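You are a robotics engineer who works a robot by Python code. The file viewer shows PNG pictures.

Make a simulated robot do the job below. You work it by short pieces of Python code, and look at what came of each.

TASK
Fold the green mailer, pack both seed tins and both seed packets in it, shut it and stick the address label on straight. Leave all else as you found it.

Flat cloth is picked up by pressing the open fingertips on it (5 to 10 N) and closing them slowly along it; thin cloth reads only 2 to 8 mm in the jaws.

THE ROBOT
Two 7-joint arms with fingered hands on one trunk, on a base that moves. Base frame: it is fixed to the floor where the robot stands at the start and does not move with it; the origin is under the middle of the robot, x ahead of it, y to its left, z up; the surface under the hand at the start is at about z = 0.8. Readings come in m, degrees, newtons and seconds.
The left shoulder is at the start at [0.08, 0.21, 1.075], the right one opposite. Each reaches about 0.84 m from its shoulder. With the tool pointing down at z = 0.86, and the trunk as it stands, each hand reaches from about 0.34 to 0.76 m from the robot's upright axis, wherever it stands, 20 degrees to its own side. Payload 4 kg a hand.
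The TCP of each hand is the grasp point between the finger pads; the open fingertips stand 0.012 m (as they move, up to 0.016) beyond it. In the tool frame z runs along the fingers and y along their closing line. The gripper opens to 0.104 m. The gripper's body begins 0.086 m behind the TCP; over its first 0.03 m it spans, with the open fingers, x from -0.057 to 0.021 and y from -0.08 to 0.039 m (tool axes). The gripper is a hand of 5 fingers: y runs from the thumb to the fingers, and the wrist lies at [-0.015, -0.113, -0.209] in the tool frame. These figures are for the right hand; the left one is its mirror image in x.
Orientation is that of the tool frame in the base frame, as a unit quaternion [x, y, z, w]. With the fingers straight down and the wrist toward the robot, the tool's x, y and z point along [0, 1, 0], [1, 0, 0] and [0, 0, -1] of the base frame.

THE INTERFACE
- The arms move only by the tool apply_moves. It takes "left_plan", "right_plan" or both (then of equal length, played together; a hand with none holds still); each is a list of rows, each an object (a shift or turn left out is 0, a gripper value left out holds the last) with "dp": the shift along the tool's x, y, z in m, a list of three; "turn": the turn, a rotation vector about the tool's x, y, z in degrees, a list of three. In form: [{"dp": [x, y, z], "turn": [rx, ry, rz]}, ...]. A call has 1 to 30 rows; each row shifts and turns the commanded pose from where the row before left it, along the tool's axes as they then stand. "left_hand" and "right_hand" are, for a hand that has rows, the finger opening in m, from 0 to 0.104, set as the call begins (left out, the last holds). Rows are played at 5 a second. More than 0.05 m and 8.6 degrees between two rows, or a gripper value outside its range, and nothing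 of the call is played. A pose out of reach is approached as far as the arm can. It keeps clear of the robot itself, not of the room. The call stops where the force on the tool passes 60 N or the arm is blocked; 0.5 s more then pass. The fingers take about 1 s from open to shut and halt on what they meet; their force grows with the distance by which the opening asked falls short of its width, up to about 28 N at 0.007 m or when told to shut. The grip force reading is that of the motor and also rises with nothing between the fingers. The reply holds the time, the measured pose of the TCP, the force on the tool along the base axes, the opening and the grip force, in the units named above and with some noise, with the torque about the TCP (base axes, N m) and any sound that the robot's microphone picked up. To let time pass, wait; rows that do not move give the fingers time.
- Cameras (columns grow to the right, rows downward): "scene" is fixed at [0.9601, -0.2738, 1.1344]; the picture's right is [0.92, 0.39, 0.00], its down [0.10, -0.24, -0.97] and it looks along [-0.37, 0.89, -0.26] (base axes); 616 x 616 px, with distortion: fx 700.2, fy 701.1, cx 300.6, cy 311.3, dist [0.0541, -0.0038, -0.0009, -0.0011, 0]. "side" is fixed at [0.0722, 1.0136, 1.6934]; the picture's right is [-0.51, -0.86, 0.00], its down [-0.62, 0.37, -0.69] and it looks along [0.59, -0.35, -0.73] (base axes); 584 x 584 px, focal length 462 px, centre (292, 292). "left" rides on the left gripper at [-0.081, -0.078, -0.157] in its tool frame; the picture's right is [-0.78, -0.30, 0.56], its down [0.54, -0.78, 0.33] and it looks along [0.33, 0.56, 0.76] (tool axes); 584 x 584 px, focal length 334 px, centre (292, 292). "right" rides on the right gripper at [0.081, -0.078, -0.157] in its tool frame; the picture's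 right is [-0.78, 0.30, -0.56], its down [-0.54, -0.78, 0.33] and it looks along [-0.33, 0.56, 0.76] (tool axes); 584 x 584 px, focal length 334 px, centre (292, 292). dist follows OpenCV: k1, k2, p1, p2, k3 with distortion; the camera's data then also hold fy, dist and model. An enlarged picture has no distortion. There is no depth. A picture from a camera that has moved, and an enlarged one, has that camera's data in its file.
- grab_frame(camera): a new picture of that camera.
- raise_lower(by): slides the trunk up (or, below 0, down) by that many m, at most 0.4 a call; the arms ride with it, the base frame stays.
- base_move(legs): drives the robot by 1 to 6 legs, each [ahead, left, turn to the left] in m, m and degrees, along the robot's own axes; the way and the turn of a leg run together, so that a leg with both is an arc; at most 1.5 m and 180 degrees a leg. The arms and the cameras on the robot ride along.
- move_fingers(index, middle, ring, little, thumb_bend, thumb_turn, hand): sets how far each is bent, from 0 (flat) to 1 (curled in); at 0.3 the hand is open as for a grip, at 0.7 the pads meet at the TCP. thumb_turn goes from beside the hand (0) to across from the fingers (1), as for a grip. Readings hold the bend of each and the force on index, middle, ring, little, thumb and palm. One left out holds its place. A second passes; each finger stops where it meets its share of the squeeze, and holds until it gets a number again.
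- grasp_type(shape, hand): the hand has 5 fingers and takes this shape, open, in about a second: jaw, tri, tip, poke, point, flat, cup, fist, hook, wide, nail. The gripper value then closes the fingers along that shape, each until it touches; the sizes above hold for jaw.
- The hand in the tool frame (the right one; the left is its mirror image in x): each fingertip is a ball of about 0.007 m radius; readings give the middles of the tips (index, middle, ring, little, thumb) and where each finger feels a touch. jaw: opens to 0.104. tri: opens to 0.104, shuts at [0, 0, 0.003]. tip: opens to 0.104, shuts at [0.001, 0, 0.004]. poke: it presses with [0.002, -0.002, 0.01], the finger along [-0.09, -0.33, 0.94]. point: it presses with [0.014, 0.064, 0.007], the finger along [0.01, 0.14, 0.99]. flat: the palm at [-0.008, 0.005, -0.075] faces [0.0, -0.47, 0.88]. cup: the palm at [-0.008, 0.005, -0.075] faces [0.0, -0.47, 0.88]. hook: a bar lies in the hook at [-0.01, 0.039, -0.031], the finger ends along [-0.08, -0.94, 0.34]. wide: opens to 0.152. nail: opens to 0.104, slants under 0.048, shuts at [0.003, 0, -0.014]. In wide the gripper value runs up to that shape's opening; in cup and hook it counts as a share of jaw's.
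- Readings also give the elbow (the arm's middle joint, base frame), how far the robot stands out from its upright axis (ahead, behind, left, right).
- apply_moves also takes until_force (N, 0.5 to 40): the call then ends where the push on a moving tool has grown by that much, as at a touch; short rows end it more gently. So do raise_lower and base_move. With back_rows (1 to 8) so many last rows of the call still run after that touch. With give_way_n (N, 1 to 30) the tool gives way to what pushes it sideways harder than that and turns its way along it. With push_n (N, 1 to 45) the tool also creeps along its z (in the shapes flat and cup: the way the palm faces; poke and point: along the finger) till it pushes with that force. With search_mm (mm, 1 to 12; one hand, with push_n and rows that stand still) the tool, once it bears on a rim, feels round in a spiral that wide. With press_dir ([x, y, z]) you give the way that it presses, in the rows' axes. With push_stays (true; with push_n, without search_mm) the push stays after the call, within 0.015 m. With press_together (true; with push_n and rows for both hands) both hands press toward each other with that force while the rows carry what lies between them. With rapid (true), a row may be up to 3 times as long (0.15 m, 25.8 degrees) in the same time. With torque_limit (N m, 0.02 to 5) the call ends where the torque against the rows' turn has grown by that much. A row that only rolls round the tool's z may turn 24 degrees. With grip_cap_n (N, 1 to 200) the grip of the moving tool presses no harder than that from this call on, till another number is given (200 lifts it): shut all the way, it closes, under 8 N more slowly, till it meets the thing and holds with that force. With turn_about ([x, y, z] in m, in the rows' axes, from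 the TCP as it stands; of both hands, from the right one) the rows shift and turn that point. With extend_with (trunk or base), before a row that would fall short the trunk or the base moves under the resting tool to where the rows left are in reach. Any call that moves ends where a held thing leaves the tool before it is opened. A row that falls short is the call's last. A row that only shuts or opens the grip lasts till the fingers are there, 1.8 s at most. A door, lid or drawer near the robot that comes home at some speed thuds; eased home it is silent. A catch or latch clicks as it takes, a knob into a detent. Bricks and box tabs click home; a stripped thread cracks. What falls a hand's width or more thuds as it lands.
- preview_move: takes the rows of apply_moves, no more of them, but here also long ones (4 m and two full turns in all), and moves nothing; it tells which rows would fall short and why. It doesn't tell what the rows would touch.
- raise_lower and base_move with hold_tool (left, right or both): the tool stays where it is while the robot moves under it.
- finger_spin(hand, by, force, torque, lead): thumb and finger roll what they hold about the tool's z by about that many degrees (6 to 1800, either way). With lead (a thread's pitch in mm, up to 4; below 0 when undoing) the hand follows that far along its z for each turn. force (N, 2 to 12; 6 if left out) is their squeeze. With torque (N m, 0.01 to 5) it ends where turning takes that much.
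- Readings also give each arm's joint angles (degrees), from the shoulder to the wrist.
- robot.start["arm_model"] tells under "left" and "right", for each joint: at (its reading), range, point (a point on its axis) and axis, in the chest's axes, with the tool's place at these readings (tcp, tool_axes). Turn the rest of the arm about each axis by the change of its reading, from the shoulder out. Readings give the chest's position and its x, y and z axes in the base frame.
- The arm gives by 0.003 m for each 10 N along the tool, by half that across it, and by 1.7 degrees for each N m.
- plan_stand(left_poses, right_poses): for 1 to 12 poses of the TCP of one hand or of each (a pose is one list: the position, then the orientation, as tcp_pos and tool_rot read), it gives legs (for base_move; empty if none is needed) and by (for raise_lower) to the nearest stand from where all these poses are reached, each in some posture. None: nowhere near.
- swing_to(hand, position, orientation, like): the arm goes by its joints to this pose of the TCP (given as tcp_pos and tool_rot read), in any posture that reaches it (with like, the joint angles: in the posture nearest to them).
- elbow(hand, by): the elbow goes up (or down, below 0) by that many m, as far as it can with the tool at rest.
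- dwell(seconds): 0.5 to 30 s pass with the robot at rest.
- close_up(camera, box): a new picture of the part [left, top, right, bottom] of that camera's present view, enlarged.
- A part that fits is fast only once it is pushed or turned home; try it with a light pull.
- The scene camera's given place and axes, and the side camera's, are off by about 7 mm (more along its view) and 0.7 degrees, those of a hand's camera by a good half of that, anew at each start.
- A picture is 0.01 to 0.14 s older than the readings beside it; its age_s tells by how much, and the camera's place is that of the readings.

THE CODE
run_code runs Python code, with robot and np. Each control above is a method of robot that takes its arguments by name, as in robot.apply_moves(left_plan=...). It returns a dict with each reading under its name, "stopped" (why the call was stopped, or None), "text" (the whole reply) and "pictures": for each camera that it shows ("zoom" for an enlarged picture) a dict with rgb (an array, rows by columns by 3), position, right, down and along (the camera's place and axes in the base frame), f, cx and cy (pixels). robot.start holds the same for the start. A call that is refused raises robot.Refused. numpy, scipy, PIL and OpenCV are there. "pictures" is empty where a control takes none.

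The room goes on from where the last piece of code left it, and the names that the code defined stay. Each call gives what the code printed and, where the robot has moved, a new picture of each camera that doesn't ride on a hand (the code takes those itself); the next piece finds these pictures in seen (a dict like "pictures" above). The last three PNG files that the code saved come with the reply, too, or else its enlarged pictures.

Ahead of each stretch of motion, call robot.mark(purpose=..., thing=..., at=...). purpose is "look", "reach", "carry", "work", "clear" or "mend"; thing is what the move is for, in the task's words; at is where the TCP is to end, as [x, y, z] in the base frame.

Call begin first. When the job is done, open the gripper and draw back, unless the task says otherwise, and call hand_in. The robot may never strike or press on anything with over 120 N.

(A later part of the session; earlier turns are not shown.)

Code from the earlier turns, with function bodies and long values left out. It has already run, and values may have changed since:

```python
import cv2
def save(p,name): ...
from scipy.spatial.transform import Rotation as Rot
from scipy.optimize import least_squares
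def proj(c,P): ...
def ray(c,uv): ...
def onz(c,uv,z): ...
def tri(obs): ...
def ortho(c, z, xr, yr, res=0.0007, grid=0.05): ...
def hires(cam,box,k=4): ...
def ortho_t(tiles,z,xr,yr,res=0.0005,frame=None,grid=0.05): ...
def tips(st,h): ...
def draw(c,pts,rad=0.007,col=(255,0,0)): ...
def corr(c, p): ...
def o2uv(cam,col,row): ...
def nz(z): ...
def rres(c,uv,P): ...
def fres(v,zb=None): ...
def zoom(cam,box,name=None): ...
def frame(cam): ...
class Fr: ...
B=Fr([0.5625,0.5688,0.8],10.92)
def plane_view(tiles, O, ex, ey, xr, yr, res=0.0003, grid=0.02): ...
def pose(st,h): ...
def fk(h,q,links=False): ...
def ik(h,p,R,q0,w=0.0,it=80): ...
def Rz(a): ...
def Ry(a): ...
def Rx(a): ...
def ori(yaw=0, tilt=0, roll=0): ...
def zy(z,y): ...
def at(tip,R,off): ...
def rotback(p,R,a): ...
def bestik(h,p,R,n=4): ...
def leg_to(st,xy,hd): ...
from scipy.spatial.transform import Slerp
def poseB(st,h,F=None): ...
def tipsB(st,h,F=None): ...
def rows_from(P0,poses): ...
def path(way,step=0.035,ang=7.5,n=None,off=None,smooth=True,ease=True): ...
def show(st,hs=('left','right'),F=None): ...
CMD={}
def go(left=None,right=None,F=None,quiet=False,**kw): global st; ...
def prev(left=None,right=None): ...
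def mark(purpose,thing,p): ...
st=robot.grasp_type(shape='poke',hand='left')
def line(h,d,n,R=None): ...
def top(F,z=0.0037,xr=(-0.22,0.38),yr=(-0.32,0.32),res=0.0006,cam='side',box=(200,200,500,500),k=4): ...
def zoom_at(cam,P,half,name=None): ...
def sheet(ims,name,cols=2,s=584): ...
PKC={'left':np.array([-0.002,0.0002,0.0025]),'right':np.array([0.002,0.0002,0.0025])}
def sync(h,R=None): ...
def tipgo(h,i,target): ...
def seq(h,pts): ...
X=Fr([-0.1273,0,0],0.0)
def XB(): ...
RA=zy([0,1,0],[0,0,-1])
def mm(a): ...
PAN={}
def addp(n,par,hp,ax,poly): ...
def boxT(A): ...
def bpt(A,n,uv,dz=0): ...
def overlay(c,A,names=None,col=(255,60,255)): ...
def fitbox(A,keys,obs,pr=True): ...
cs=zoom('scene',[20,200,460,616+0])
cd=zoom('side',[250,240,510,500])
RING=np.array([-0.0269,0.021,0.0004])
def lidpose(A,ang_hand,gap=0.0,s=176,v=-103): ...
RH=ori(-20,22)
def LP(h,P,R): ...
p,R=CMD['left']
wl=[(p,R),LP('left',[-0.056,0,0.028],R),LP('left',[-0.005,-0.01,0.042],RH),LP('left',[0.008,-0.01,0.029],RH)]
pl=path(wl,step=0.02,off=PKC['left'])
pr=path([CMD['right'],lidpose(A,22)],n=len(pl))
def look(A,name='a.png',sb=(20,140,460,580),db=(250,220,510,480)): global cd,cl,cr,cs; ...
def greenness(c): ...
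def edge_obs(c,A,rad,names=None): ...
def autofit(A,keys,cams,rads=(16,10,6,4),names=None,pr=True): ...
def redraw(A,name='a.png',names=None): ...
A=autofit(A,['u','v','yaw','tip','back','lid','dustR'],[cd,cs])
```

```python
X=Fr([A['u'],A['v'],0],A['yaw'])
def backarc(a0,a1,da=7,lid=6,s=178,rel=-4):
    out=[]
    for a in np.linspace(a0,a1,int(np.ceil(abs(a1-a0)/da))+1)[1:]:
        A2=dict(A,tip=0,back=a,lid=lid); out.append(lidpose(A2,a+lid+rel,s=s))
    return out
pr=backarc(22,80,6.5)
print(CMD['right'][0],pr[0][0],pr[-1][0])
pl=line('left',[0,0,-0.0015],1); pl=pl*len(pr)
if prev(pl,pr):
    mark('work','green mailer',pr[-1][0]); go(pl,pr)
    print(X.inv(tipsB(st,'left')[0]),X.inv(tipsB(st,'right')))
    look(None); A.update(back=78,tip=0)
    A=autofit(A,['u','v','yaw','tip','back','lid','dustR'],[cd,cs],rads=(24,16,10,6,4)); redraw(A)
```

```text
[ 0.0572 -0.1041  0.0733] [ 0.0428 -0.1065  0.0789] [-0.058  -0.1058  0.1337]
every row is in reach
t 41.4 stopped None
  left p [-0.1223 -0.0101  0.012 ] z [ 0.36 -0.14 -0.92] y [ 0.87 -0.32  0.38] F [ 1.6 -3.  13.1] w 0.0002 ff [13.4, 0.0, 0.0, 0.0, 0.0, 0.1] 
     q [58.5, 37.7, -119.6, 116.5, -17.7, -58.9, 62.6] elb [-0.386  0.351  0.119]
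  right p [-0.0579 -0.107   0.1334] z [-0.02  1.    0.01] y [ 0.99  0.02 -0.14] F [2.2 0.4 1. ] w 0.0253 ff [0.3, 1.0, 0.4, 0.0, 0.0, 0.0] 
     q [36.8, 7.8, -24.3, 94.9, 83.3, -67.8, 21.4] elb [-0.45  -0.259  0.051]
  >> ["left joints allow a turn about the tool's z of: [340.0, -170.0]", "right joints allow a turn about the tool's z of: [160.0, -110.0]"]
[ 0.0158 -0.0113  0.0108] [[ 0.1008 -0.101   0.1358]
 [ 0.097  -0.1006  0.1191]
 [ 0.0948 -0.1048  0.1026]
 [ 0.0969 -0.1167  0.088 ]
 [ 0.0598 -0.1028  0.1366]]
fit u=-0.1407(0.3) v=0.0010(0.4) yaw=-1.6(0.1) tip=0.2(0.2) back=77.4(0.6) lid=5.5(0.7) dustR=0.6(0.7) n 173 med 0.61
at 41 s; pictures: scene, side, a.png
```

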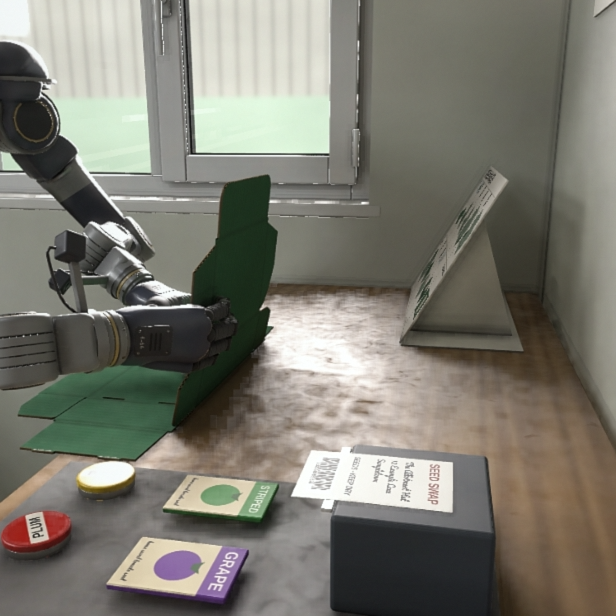

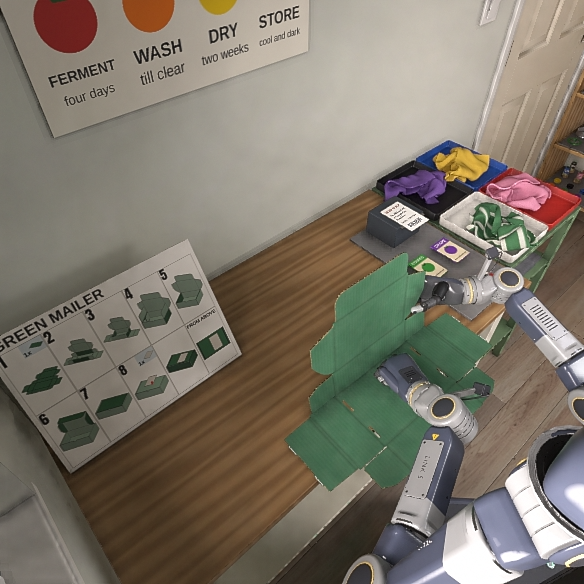

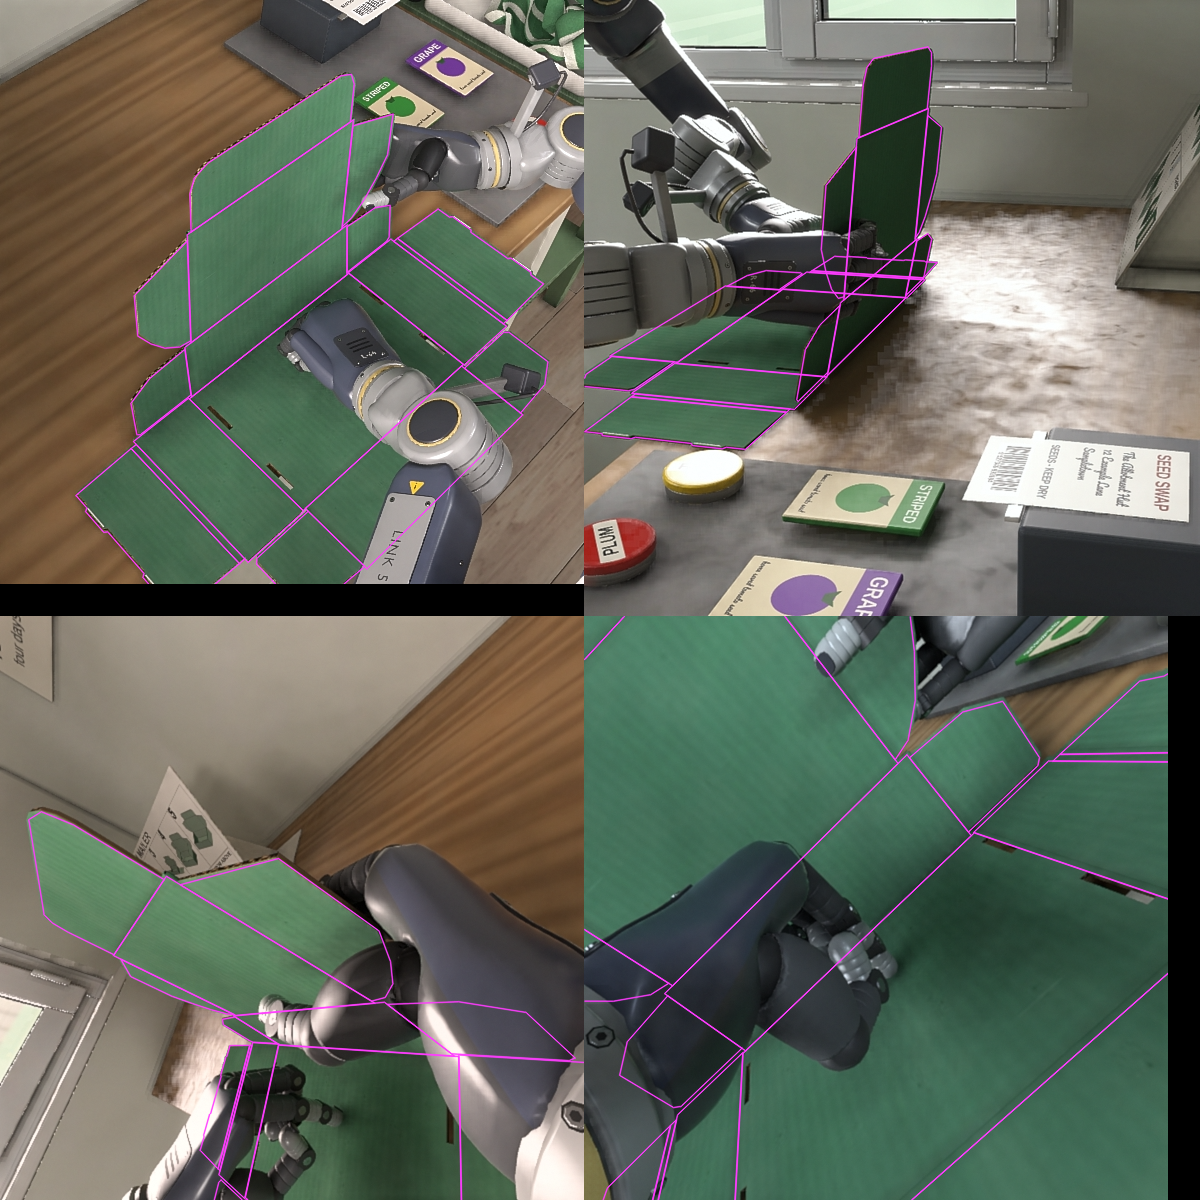

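```python
X=Fr([A['u'],A['v'],0],A['yaw'])
pr=backarc(78,106,7,lid=5.5,rel=-8)
pr2=[pr[-1]]+backarc(106,78,9,lid=3,rel=-6)
if prev(right=pr+pr2):
    mark('work','green mailer',pr[-1][0]); go(right=pr); show(st,['left'])
    look(None); A.update(back=105)
    A=autofit(A,['u','v','yaw','back','lid','dustR'],[cd,cs],rads=(24,16,10,6,4)); redraw(A)
```

```text
every row is in reach
t 42.7 stopped None
  right p [-0.1198 -0.1036  0.1253] z [-0.    1.   -0.01] y [0.97 0.   0.23] F [1.6 0.3 1.7] w 0.0253 ff [0.0, 1.1, 0.6, 0.1, 0.0, 0.1] 
     q [40.0, -6.3, -20.3, 97.9, 95.4, -73.3, -11.6] elb [-0.511 -0.213  0.057]
  >> ["right joints allow a turn about the tool's z of: [200.0, -140.0]"]
t 42.7 stopped None
  left p [-0.1189 -0.006   0.0114] z [ 0.36 -0.13 -0.92] y [ 0.87 -0.31  0.38] F [ 5.9  1.4 15.5] w 0.0002 ff [15.6, 0.0, 0.0, 0.0, 0.1, 0.0] 
     q [58.4, 37.8, -119.0, 116.4, -17.3, -59.1, 62.3] elb [-0.383  0.355  0.121]
  >> ["right joints allow a turn about the tool's z of: [200.0, -140.0]"]
fit u=-0.1451(0.3) v=0.0029(0.5) yaw=-2.8(0.1) back=102.4(0.4) lid=5.3(0.6) dustR=0.2(0.7) n 153 med 0.51
at 43 s; pictures: scene, side, a.png
```

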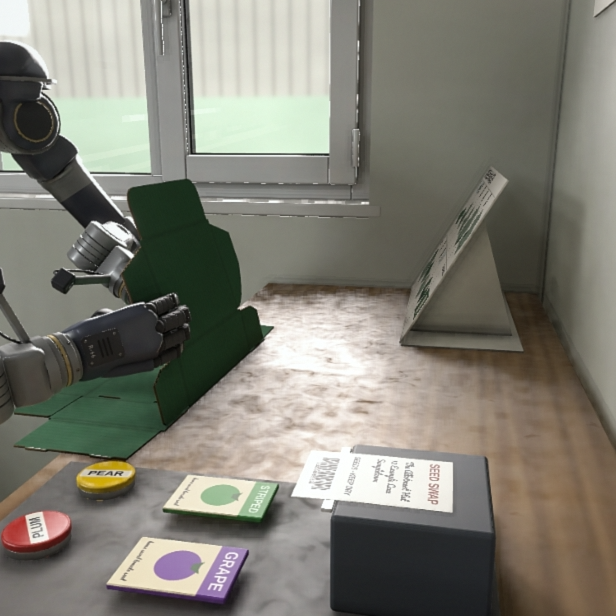

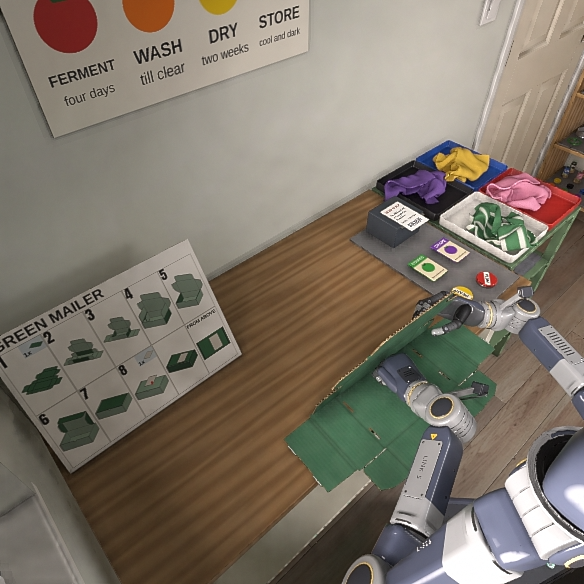

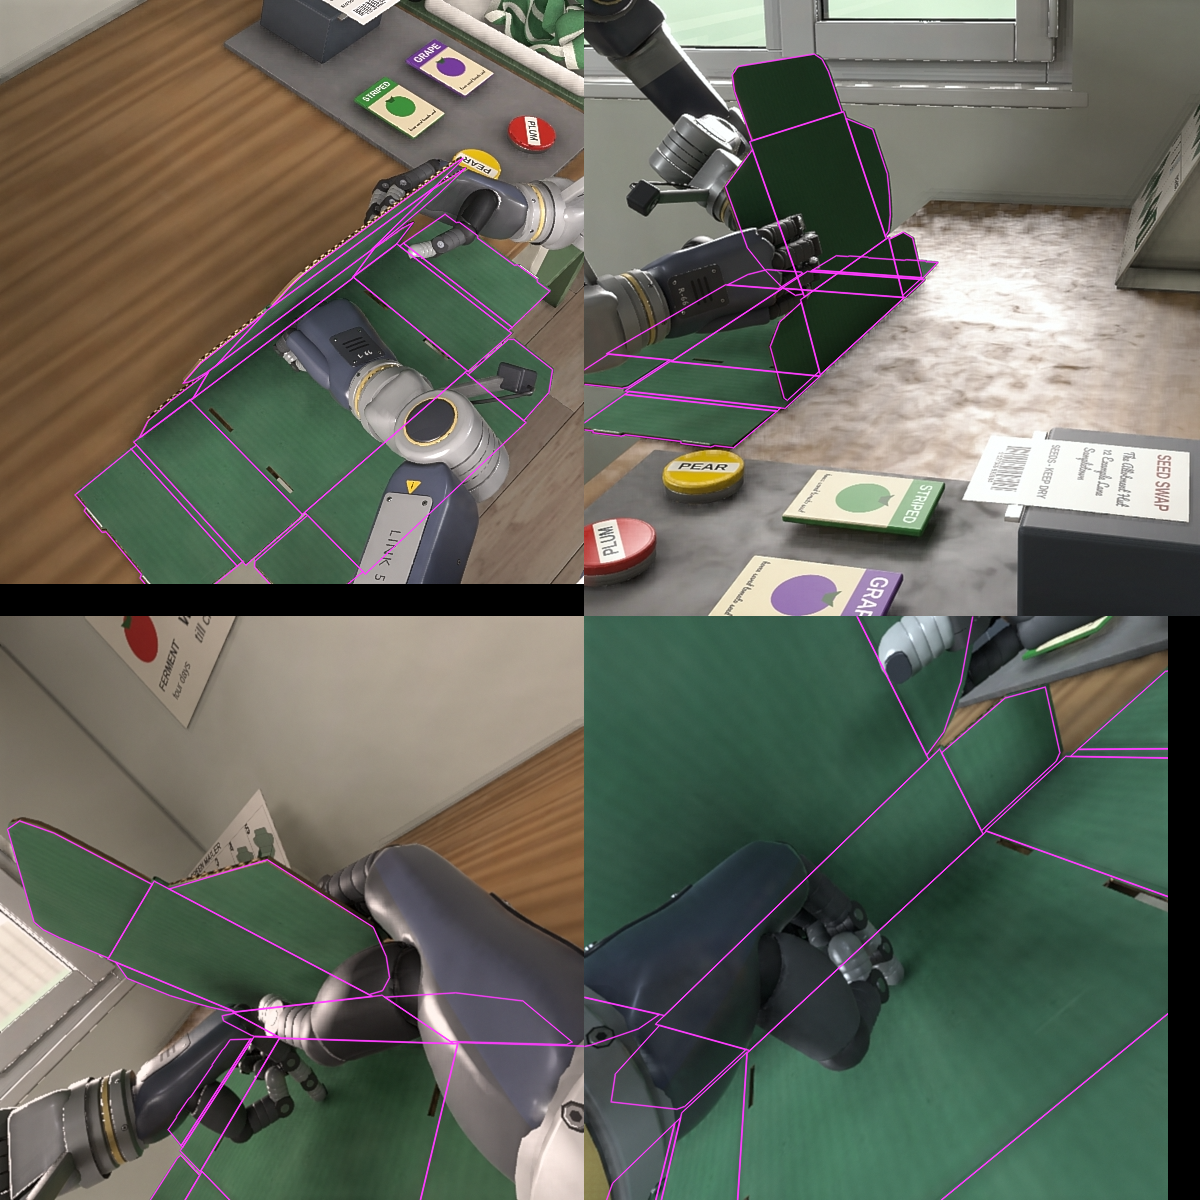

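```python
X=Fr([A['u'],A['v'],0],A['yaw'])
pr=backarc(103,76,9,lid=1,rel=-2)
mark('clear','green mailer',pr[-1][0]); go(right=pr); show(st,['left'])
look(None); A.update(back=84,lid=0)
A=autofit(A,['u','v','yaw','back','lid','dustR'],[cd,cs],rads=(24,16,10,6,4)); redraw(A)
```

```text
Traceback (most recent call last):
  File "code33", line 4, in <module>
    mark('clear','green mailer',pr[-1][0]); go(right=pr); show(st,['left'])
                                            ~~^^^^^^^^^^
  File "code15", line 9, in go
    st=robot.apply_moves(**a,**kw)
Refused: row 1 steps farther than a row can; nothing moved
at 43 s; pictures: scene, side
```

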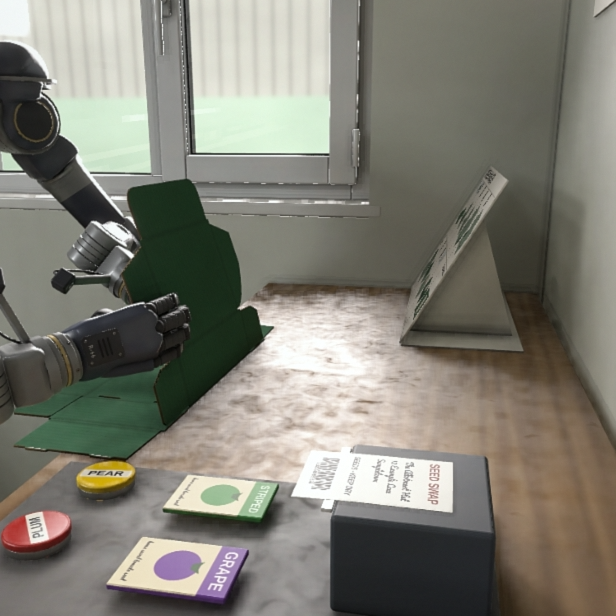

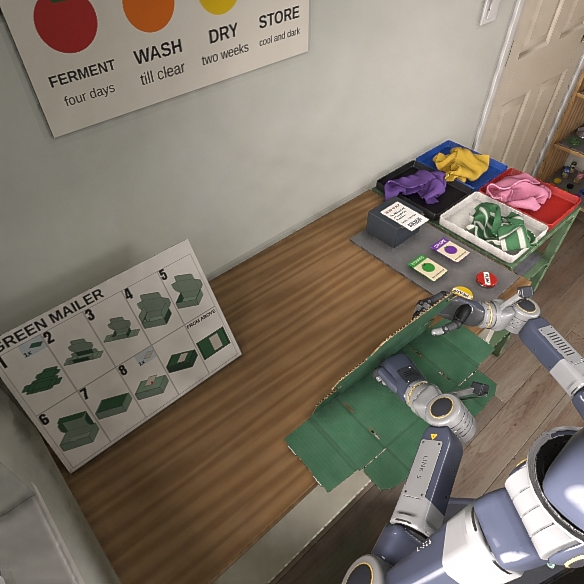

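```python
pr=path([CMD['right']]+backarc(103,76,14,lid=1,rel=-2))
mark('clear','green mailer',pr[-1][0]); go(right=pr); show(st,['left'])
look(None); A.update(back=84,lid=0)
A=autofit(A,['u','v','yaw','back','lid','dustR'],[cd,cs],rads=(24,16,10,6,4)); redraw(A)
```

```text
t 44.1 stopped None
  right p [-0.0556 -0.1068  0.1315] z [0.01 1.   0.01] y [ 0.97 -0.01 -0.26] F [ 0.5 -0.7 -0.3] w 0.0245 ff [0.0, 0.3, 0.5, 0.0, 0.0, 0.0] 
     q [35.5, 7.3, -23.2, 97.6, 77.5, -68.1, 31.6] elb [-0.452 -0.26   0.053]
  >> ["right joints allow a turn about the tool's z of: [160.0, -130.0]"]
t 44.1 stopped None
  left p [-0.1215 -0.0099  0.0129] z [ 0.35 -0.14 -0.93] y [ 0.87 -0.32  0.38] F [ 0.6 -2.1 13.9] w 0.0002 ff [14.5, 0.0, 0.0, 0.0, 0.0, 0.0] 
     q [58.3, 37.7, -119.1, 116.5, -17.1, -59.1, 62.3] elb [-0.384  0.352  0.121]
  >> ["right joints allow a turn about the tool's z of: [160.0, -130.0]"]
fit u=-0.1453(0.3) v=0.0025(0.4) yaw=-2.9(0.1) back=75.3(0.5) lid=2.5(0.6) dustR=0.4(0.7) n 175 med 0.65
at 44 s; pictures: scene, side, a.png
```

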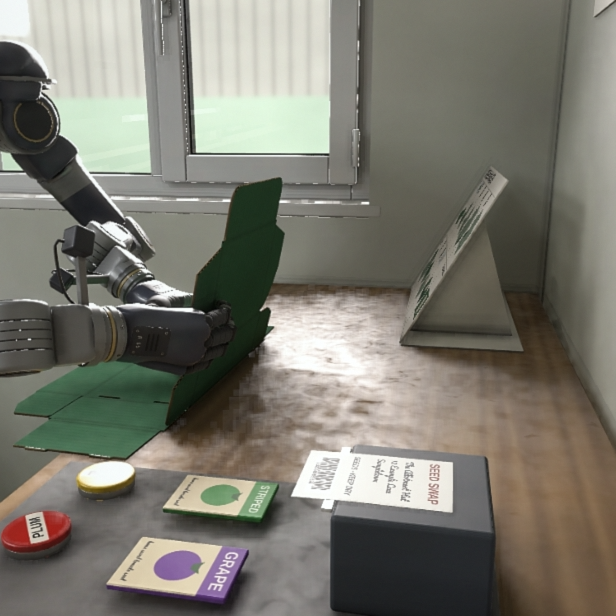

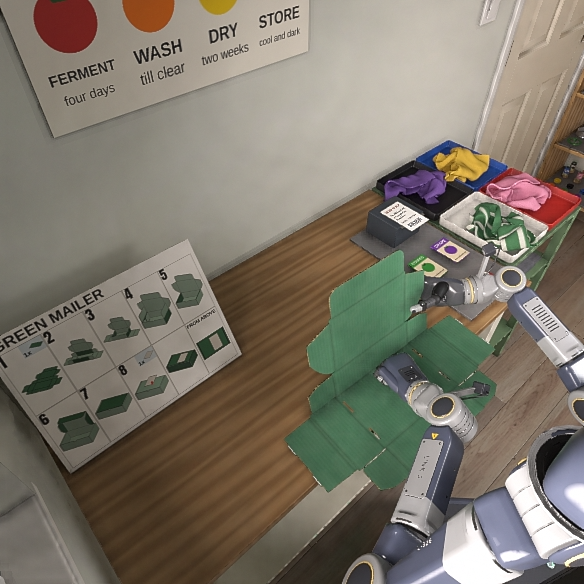

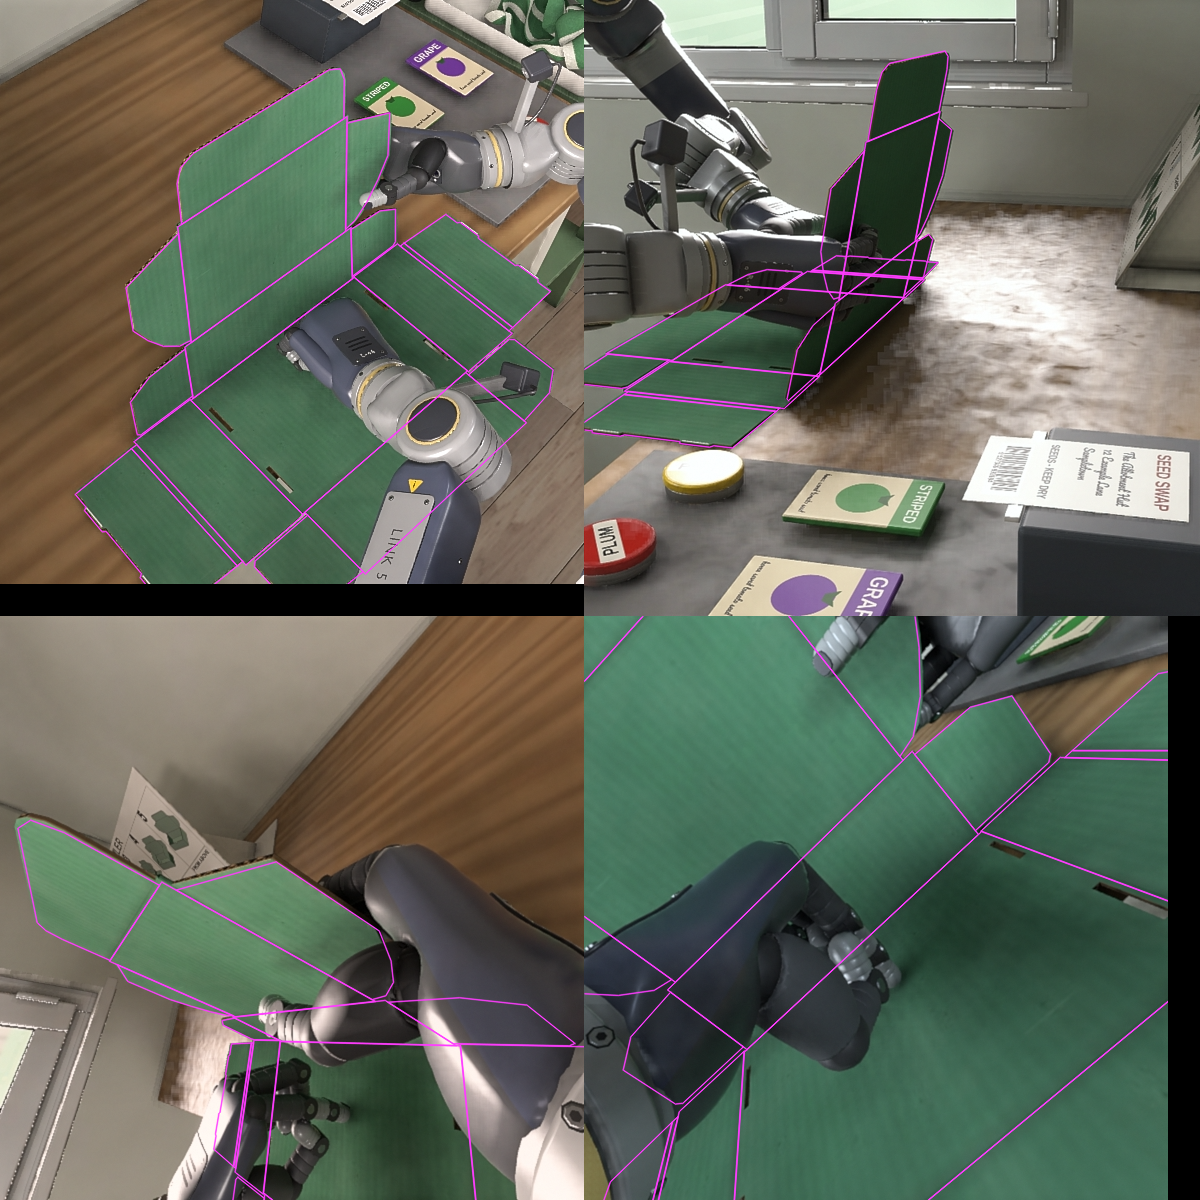

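```python
X=Fr([A['u'],A['v'],0],A['yaw'])
RING=np.array([-0.027,0.026,0.0005])
def lp(a,lid,rel,s,gap=0.0,v=-103): return lidpose(dict(A,tip=0,back=a,lid=lid),a+lid+rel,gap=gap,s=s,v=v)
wr=[CMD['right'],lp(64,0,0,185),lp(55,0,0,215,0.003),lp(53,0,0,245,0.004)]
pr=path(wr,n=11)
RH=Rz(A['yaw'])@ori(-42,22)
p,R=CMD['left']
wl=[(p,R),(p+[-0.003,0.003,0.025],R),LP('left',[0.015,0.12,0.05],ori(-33,22)),LP('left',[0.04,0.225,0.032],RH),LP('left',[0.04,0.225,0.017],RH)]
pl=[(p,R)]*2+path(wl,n=9,off=PKC['left'])
test=path([pr[-1]]+[lp(a,9,-5-20*(a-60)/75,245) for a in range(60,146,12)])
if prev(pl,pr) and prev(right=pr+test):
    mark('reach','green mailer',pl[-1][0]); go(pl,pr,right_hand=0.035)
    tgt=tipgo('left',0,X([0.04,0.225,0.0107-0.007])); mark('work','green mailer',tgt)
    go(line('left',tgt-CMD['left'][0],4)); print(X.inv(tipsB(st,'left')[0]))
    look(None); A.update(back=57,lid=0)
    A=autofit(A,['u','v','yaw','back','lid','dustR'],[cd,cs],rads=(24,16,10,6,4)); redraw(A)
```

```text
every row is in reach
every row is in reach
t 46.8 stopped None
  left p [-0.0959  0.2314  0.0164] z [ 0.26 -0.26 -0.93] y [ 0.66 -0.65  0.37] F [-0.   1.   0.5] w 0.0002 ff [0.1, 0.0, 0.0, 0.1, 0.0, 0.1] 
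     q [77.3, 89.7, -131.5, 97.6, 14.5, 20.3, 55.4] elb [-0.416  0.476  0.363]
  right p [ 0.0314 -0.1113  0.1658] z [0.02 1.   0.02] y [ 0.8 -0.  -0.6] F [ 0.4  0.  -0.1] w 0.0354 ff [0.3, 0.0, 0.0, 0.0, 0.0, 0.0] 
     q [30.4, 31.9, -27.1, 83.7, 73.1, -71.3, 64.9] elb [-0.347 -0.32   0.091]
  >> ["left joints allow a turn about the tool's z of: [140.0, -140.0]", "right joints allow a turn about the tool's z of: [100.0, -130.0]"]
t 48.1 stopped None
  left p [-0.0926  0.2276  0.0109] z [ 0.26 -0.26 -0.93] y [ 0.66 -0.65  0.37] F [-0.   1.4 10.7] w 0.0002 ff [9.7, 0.1, 0.0, 0.0, 0.1, 0.1] 
     q [76.7, 88.4, -131.5, 96.7, 14.4, 20.0, 55.0] elb [-0.416  0.478  0.359]
  >> ["left joints allow a turn about the tool's z of: [160.0, -140.0]"]
[0.0391 0.2256 0.0089]
fit u=-0.1751(0.3) v=0.0121(0.5) yaw=-9.6(0.1) back=45.9(1.0) lid=-2.6(1.3) dustR=-2.5(1.3) n 144 med 0.54
at 48 s; pictures: scene, side, a.png
```

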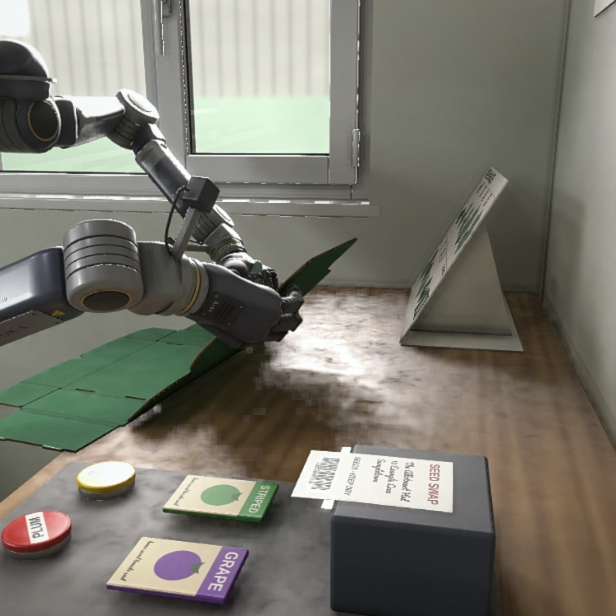

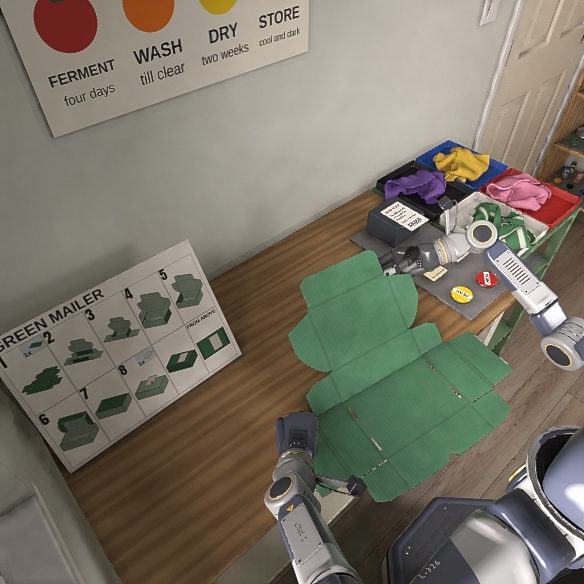

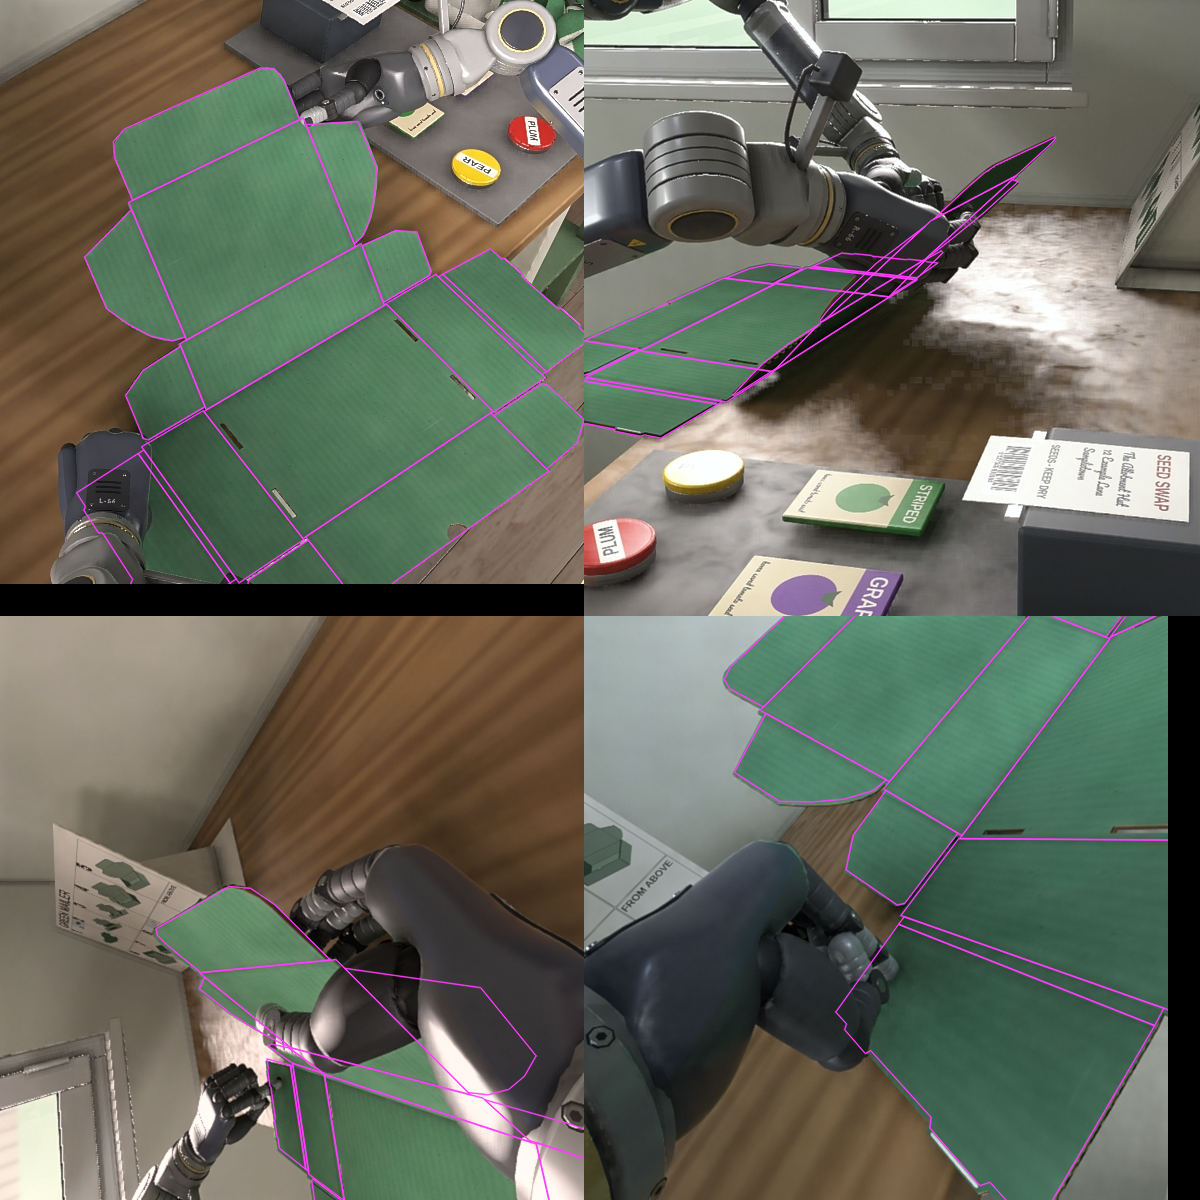

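```python
X=Fr([A['u'],A['v'],0],A['yaw'])
p,R=CMD['right']
w1=[(p,R),(p+[0.008,-0.04,0.0],R),(p+[0.0,-0.11,0.02],R)]
RQ=ori(55,5)
def XP(h,P,R): return (at(X(P),R,PKC[h]),R)
mid=Slerp([0,1],Rot.from_matrix([R,RQ]))(0.55).as_matrix()
w2=[w1[-1],(np.array([-0.13,-0.27,0.15]),mid),XP('right',[-0.092,-0.235,0.04],RQ),XP('right',[-0.09,-0.235,-0.008],RQ)]
pr1=path(w1); pr2=path(w2)
print(len(pr1),len(pr2),pr2[-1][0])
prev(right=pr1+pr2)
mark('clear','green mailer',pr1[-1][0]); go(right=pr1)
look(None); A=autofit(A,['u','v','yaw','back','lid'],[cd,cs],rads=(16,10,6,4)); redraw(A)
```

```text
5 20 [-0.3018 -0.206  -0.0055]
every row is in reach
t 49.6 stopped None
  right p [ 0.0315 -0.2209  0.1852] z [0.02 1.   0.02] y [ 0.8 -0.  -0.6] F [0.3 0.4 0.7] w 0.0354 ff [0.0, 0.0, 0.1, 0.0, 0.0, 0.0] 
     q [40.3, 39.2, -22.6, 75.7, 80.5, -83.9, 58.0] elb [-0.335 -0.359  0.105]
  >> ["right joints allow a turn about the tool's z of: [80.0, -110.0]"]
fit u=-0.1749(0.3) v=0.0127(0.5) yaw=-9.7(0.1) back=41.4(0.9) lid=-4.6(1.2) n 139 med 0.62
at 50 s; pictures: scene, side, a.png
```

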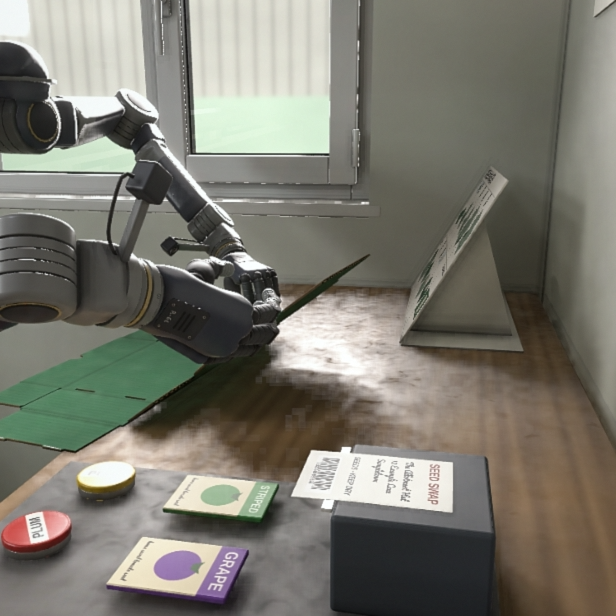

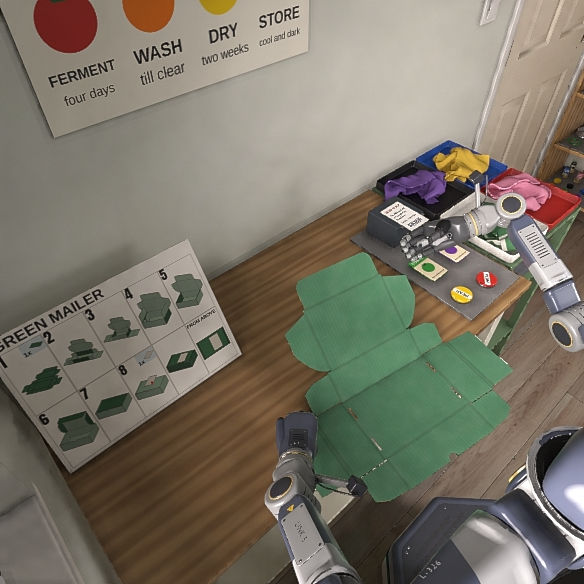

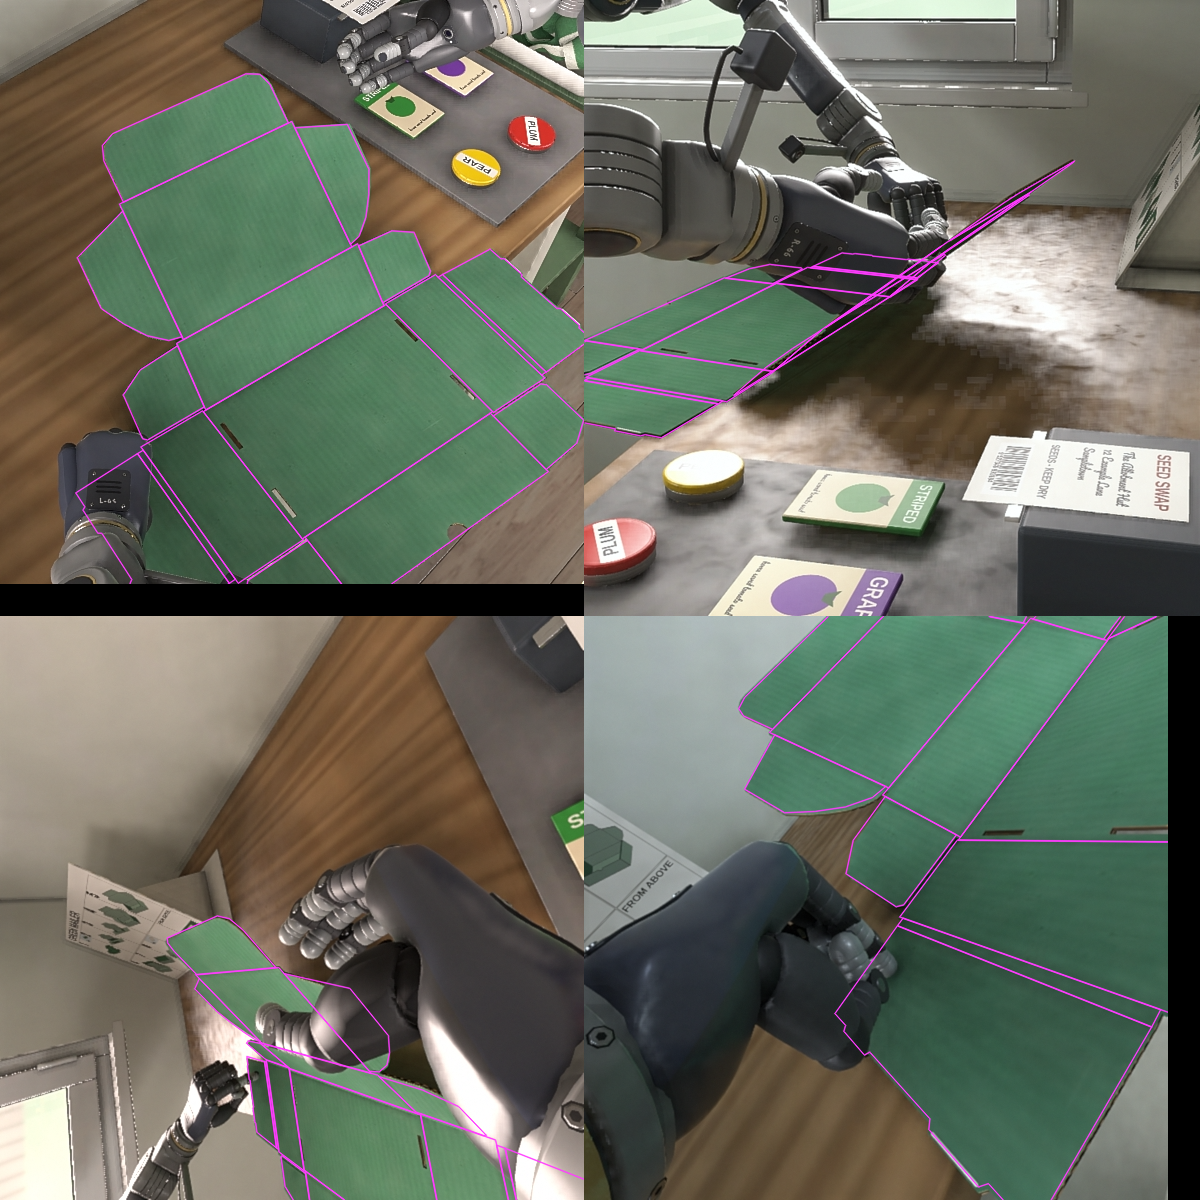

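```python
mark('mend','green mailer',pr2[-1][0])
st=robot.grasp_type(shape='poke',hand='right')
go(right=pr2); print(X.inv(tipsB(st,'right')[0]),st['right_fingertips'])
piv=tipsB(st,'left')[0]; t0=X([-0.0765,-0.235,-0.008]); arc=[]
for a in np.linspace(0,10.2,7):
    q=piv+Rz(a)@(t0-piv); q[2]=-0.008; arc.append((at(q,RQ,PKC['right']),RQ))
d=CMD['right'][0]-poseB(st,'right')[0]; print(d)
arc=[(p+d,R) for p,R in arc]
mark('mend','green mailer',arc[-1][0]); go(right=arc); show(st,['left'])
A.update(u=-0.137,v=0.008,yaw=0)
look(None); A=autofit(A,['u','v','yaw','back','lid'],[cd,cs],rads=(24,16,10,6,4)); redraw(A)
```

```text
t 57.4 stopped None
  right p [-0.3028 -0.2042 -0.0074] z [ 0.05  0.08 -1.  ] y [0.57 0.82 0.1 ] F [-0.8  0.2  0.5] w 0.0 ff [0.0, 0.1, 0.0, 0.0, 0.0, 0.1] 
     q [100.9, 82.2, -143.8, 132.3, 55.8, -18.2, -17.0] elb [-0.532 -0.534  0.326]
  >> ["right joints allow a turn about the tool's z of: [10.0, -10.0]"]
[-0.098  -0.2432 -0.0065] [[0.0039, -0.0111, -0.002], [-0.0094, -0.0044, -0.047], [-0.0253, -0.007, -0.0544], [-0.038, -0.0092, -0.0622], [0.015, 0.0079, -0.0388]]
[ 0.001  -0.0017  0.0019]
t 59.6 stopped None
  right p [-0.2086 -0.2374 -0.0032] z [ 0.05  0.08 -1.  ] y [0.57 0.82 0.09] F [-1.   0.4 -0.1] w 0.0 ff [0.5, 0.1, 0.1, 0.0, 0.1, 0.0] 
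     q [86.1, 85.6, -128.9, 118.2, 94.0, -19.9, -38.0] elb [-0.457 -0.541  0.341]
  >> ["right joints allow a turn about the tool's z of: [0.0, -220.0]"]
t 59.6 stopped None
  left p [-0.0931  0.2266  0.0102] z [ 0.26 -0.27 -0.93] y [ 0.66 -0.65  0.37] F [-0.3  0.6  6.2] w 0.0002 ff [6.5, 0.0, 0.0, 0.1, 0.0, 0.0] 
     q [76.5, 88.4, -131.6, 96.7, 15.0, 20.0, 54.5] elb [-0.415  0.474  0.356]
  >> ["right joints allow a turn about the tool's z of: [0.0, -220.0]"]
fit u=-0.1386(0.3) v=-0.0019(0.4) yaw=-1.0(0.1) back=33.9(0.4) lid=0.4(0.6) n 180 med 0.67
at 60 s; pictures: scene, side, a.png
```

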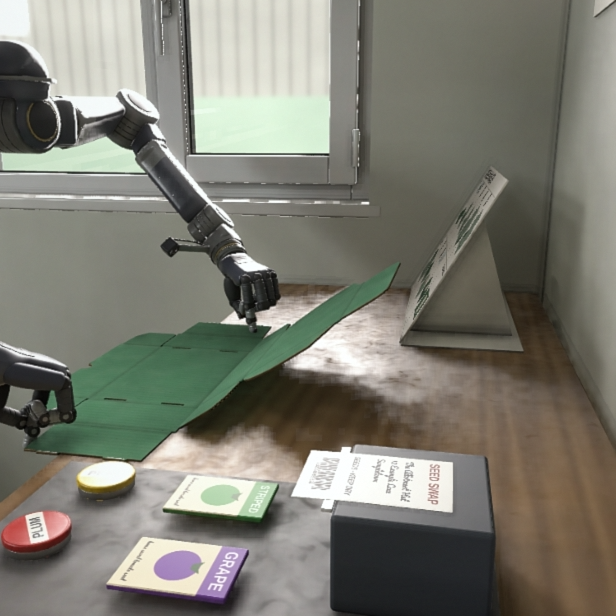

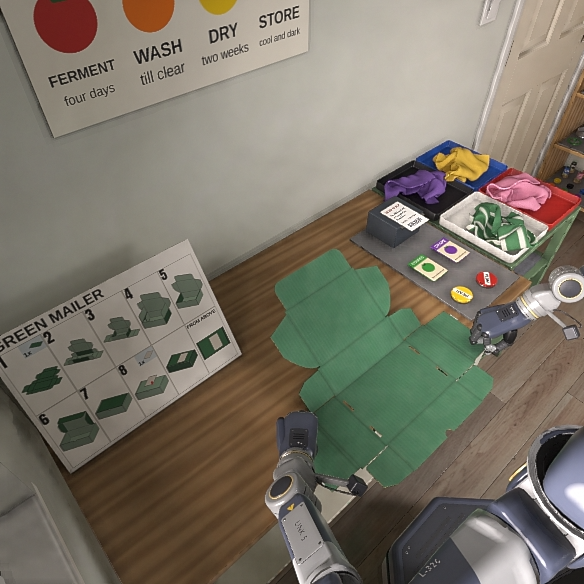

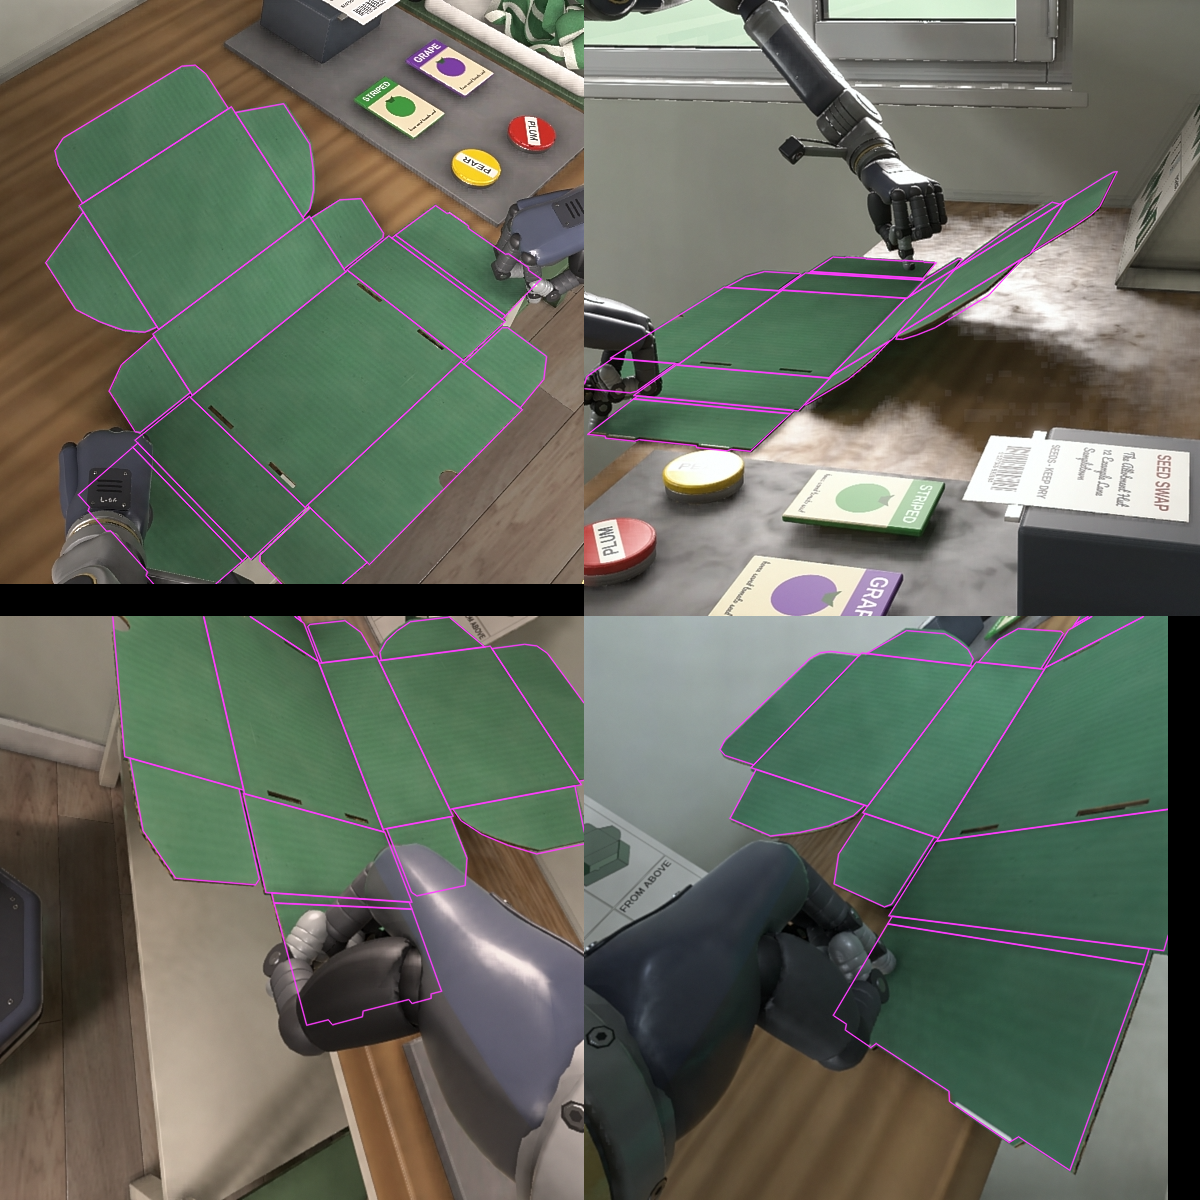

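```python
X=Fr([A['u'],A['v'],0],A['yaw'])
print(st['left_bend'],st['right_bend'],st['left_fingertips'][0])
RH=Rz(A['yaw'])@Ry(7)@ori(-88,16)
p,R=CMD['left']; dL=p-poseB(st,'left')[0]; print(dL)
wl=[(p,R),(p+[0,-0.004,0.028],R),LP('left',[0.02,0.06,0.04],Rz(A['yaw'])@Ry(5)@ori(-80,17)),LP('left',[0.016,0.02,0.018],RH)]
pl=path(wl,off=PKC['left'])
p,R=CMD['right']
RF0=ori(45,30)
wr=[(p,R),(p+[-0.025,-0.005,0.015],R),(np.array([-0.30,-0.23,0.085]),RF0)]
pr=path(wr,n=len(pl))
if prev(pl,pr):
    mark('reach','green mailer',pl[-1][0]); go(pl,pr)
    tgt=tipgo('left',0,X([0.016,0.02,0.0107-0.009])); mark('work','green mailer',tgt)
    go(line('left',tgt-CMD['left'][0],4)); print(X.inv(tipsB(st,'left')[0]))
    st=robot.grasp_type(shape='flat',hand='right'); print(st['right_fingertips'],st['right_bend'])
    look(None); A=autofit(A,['u','v','yaw','back','lid'],[cd,cs],rads=(10,6,4)); redraw(A)
```

```text
[0.68, 0.93, 0.95, 0.96, 1.0, 1.0] [0.74, 0.93, 0.95, 0.96, 1.0, 0.86] [-0.0023, 0.0032, 0.0038]
[ 0.0024 -0.0021 -0.0011]
right hand would fall short: row 6, 7, 8, 9 (row 6: joint 1, 5 at its end (1 is at the shoulder); short by 0.013 m and 4.0 degrees; another posture of the arm reaches the last pose; with extend_with the robot looks for a place from which the rows are in reach)
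at 60 s; pictures: scene, side
```

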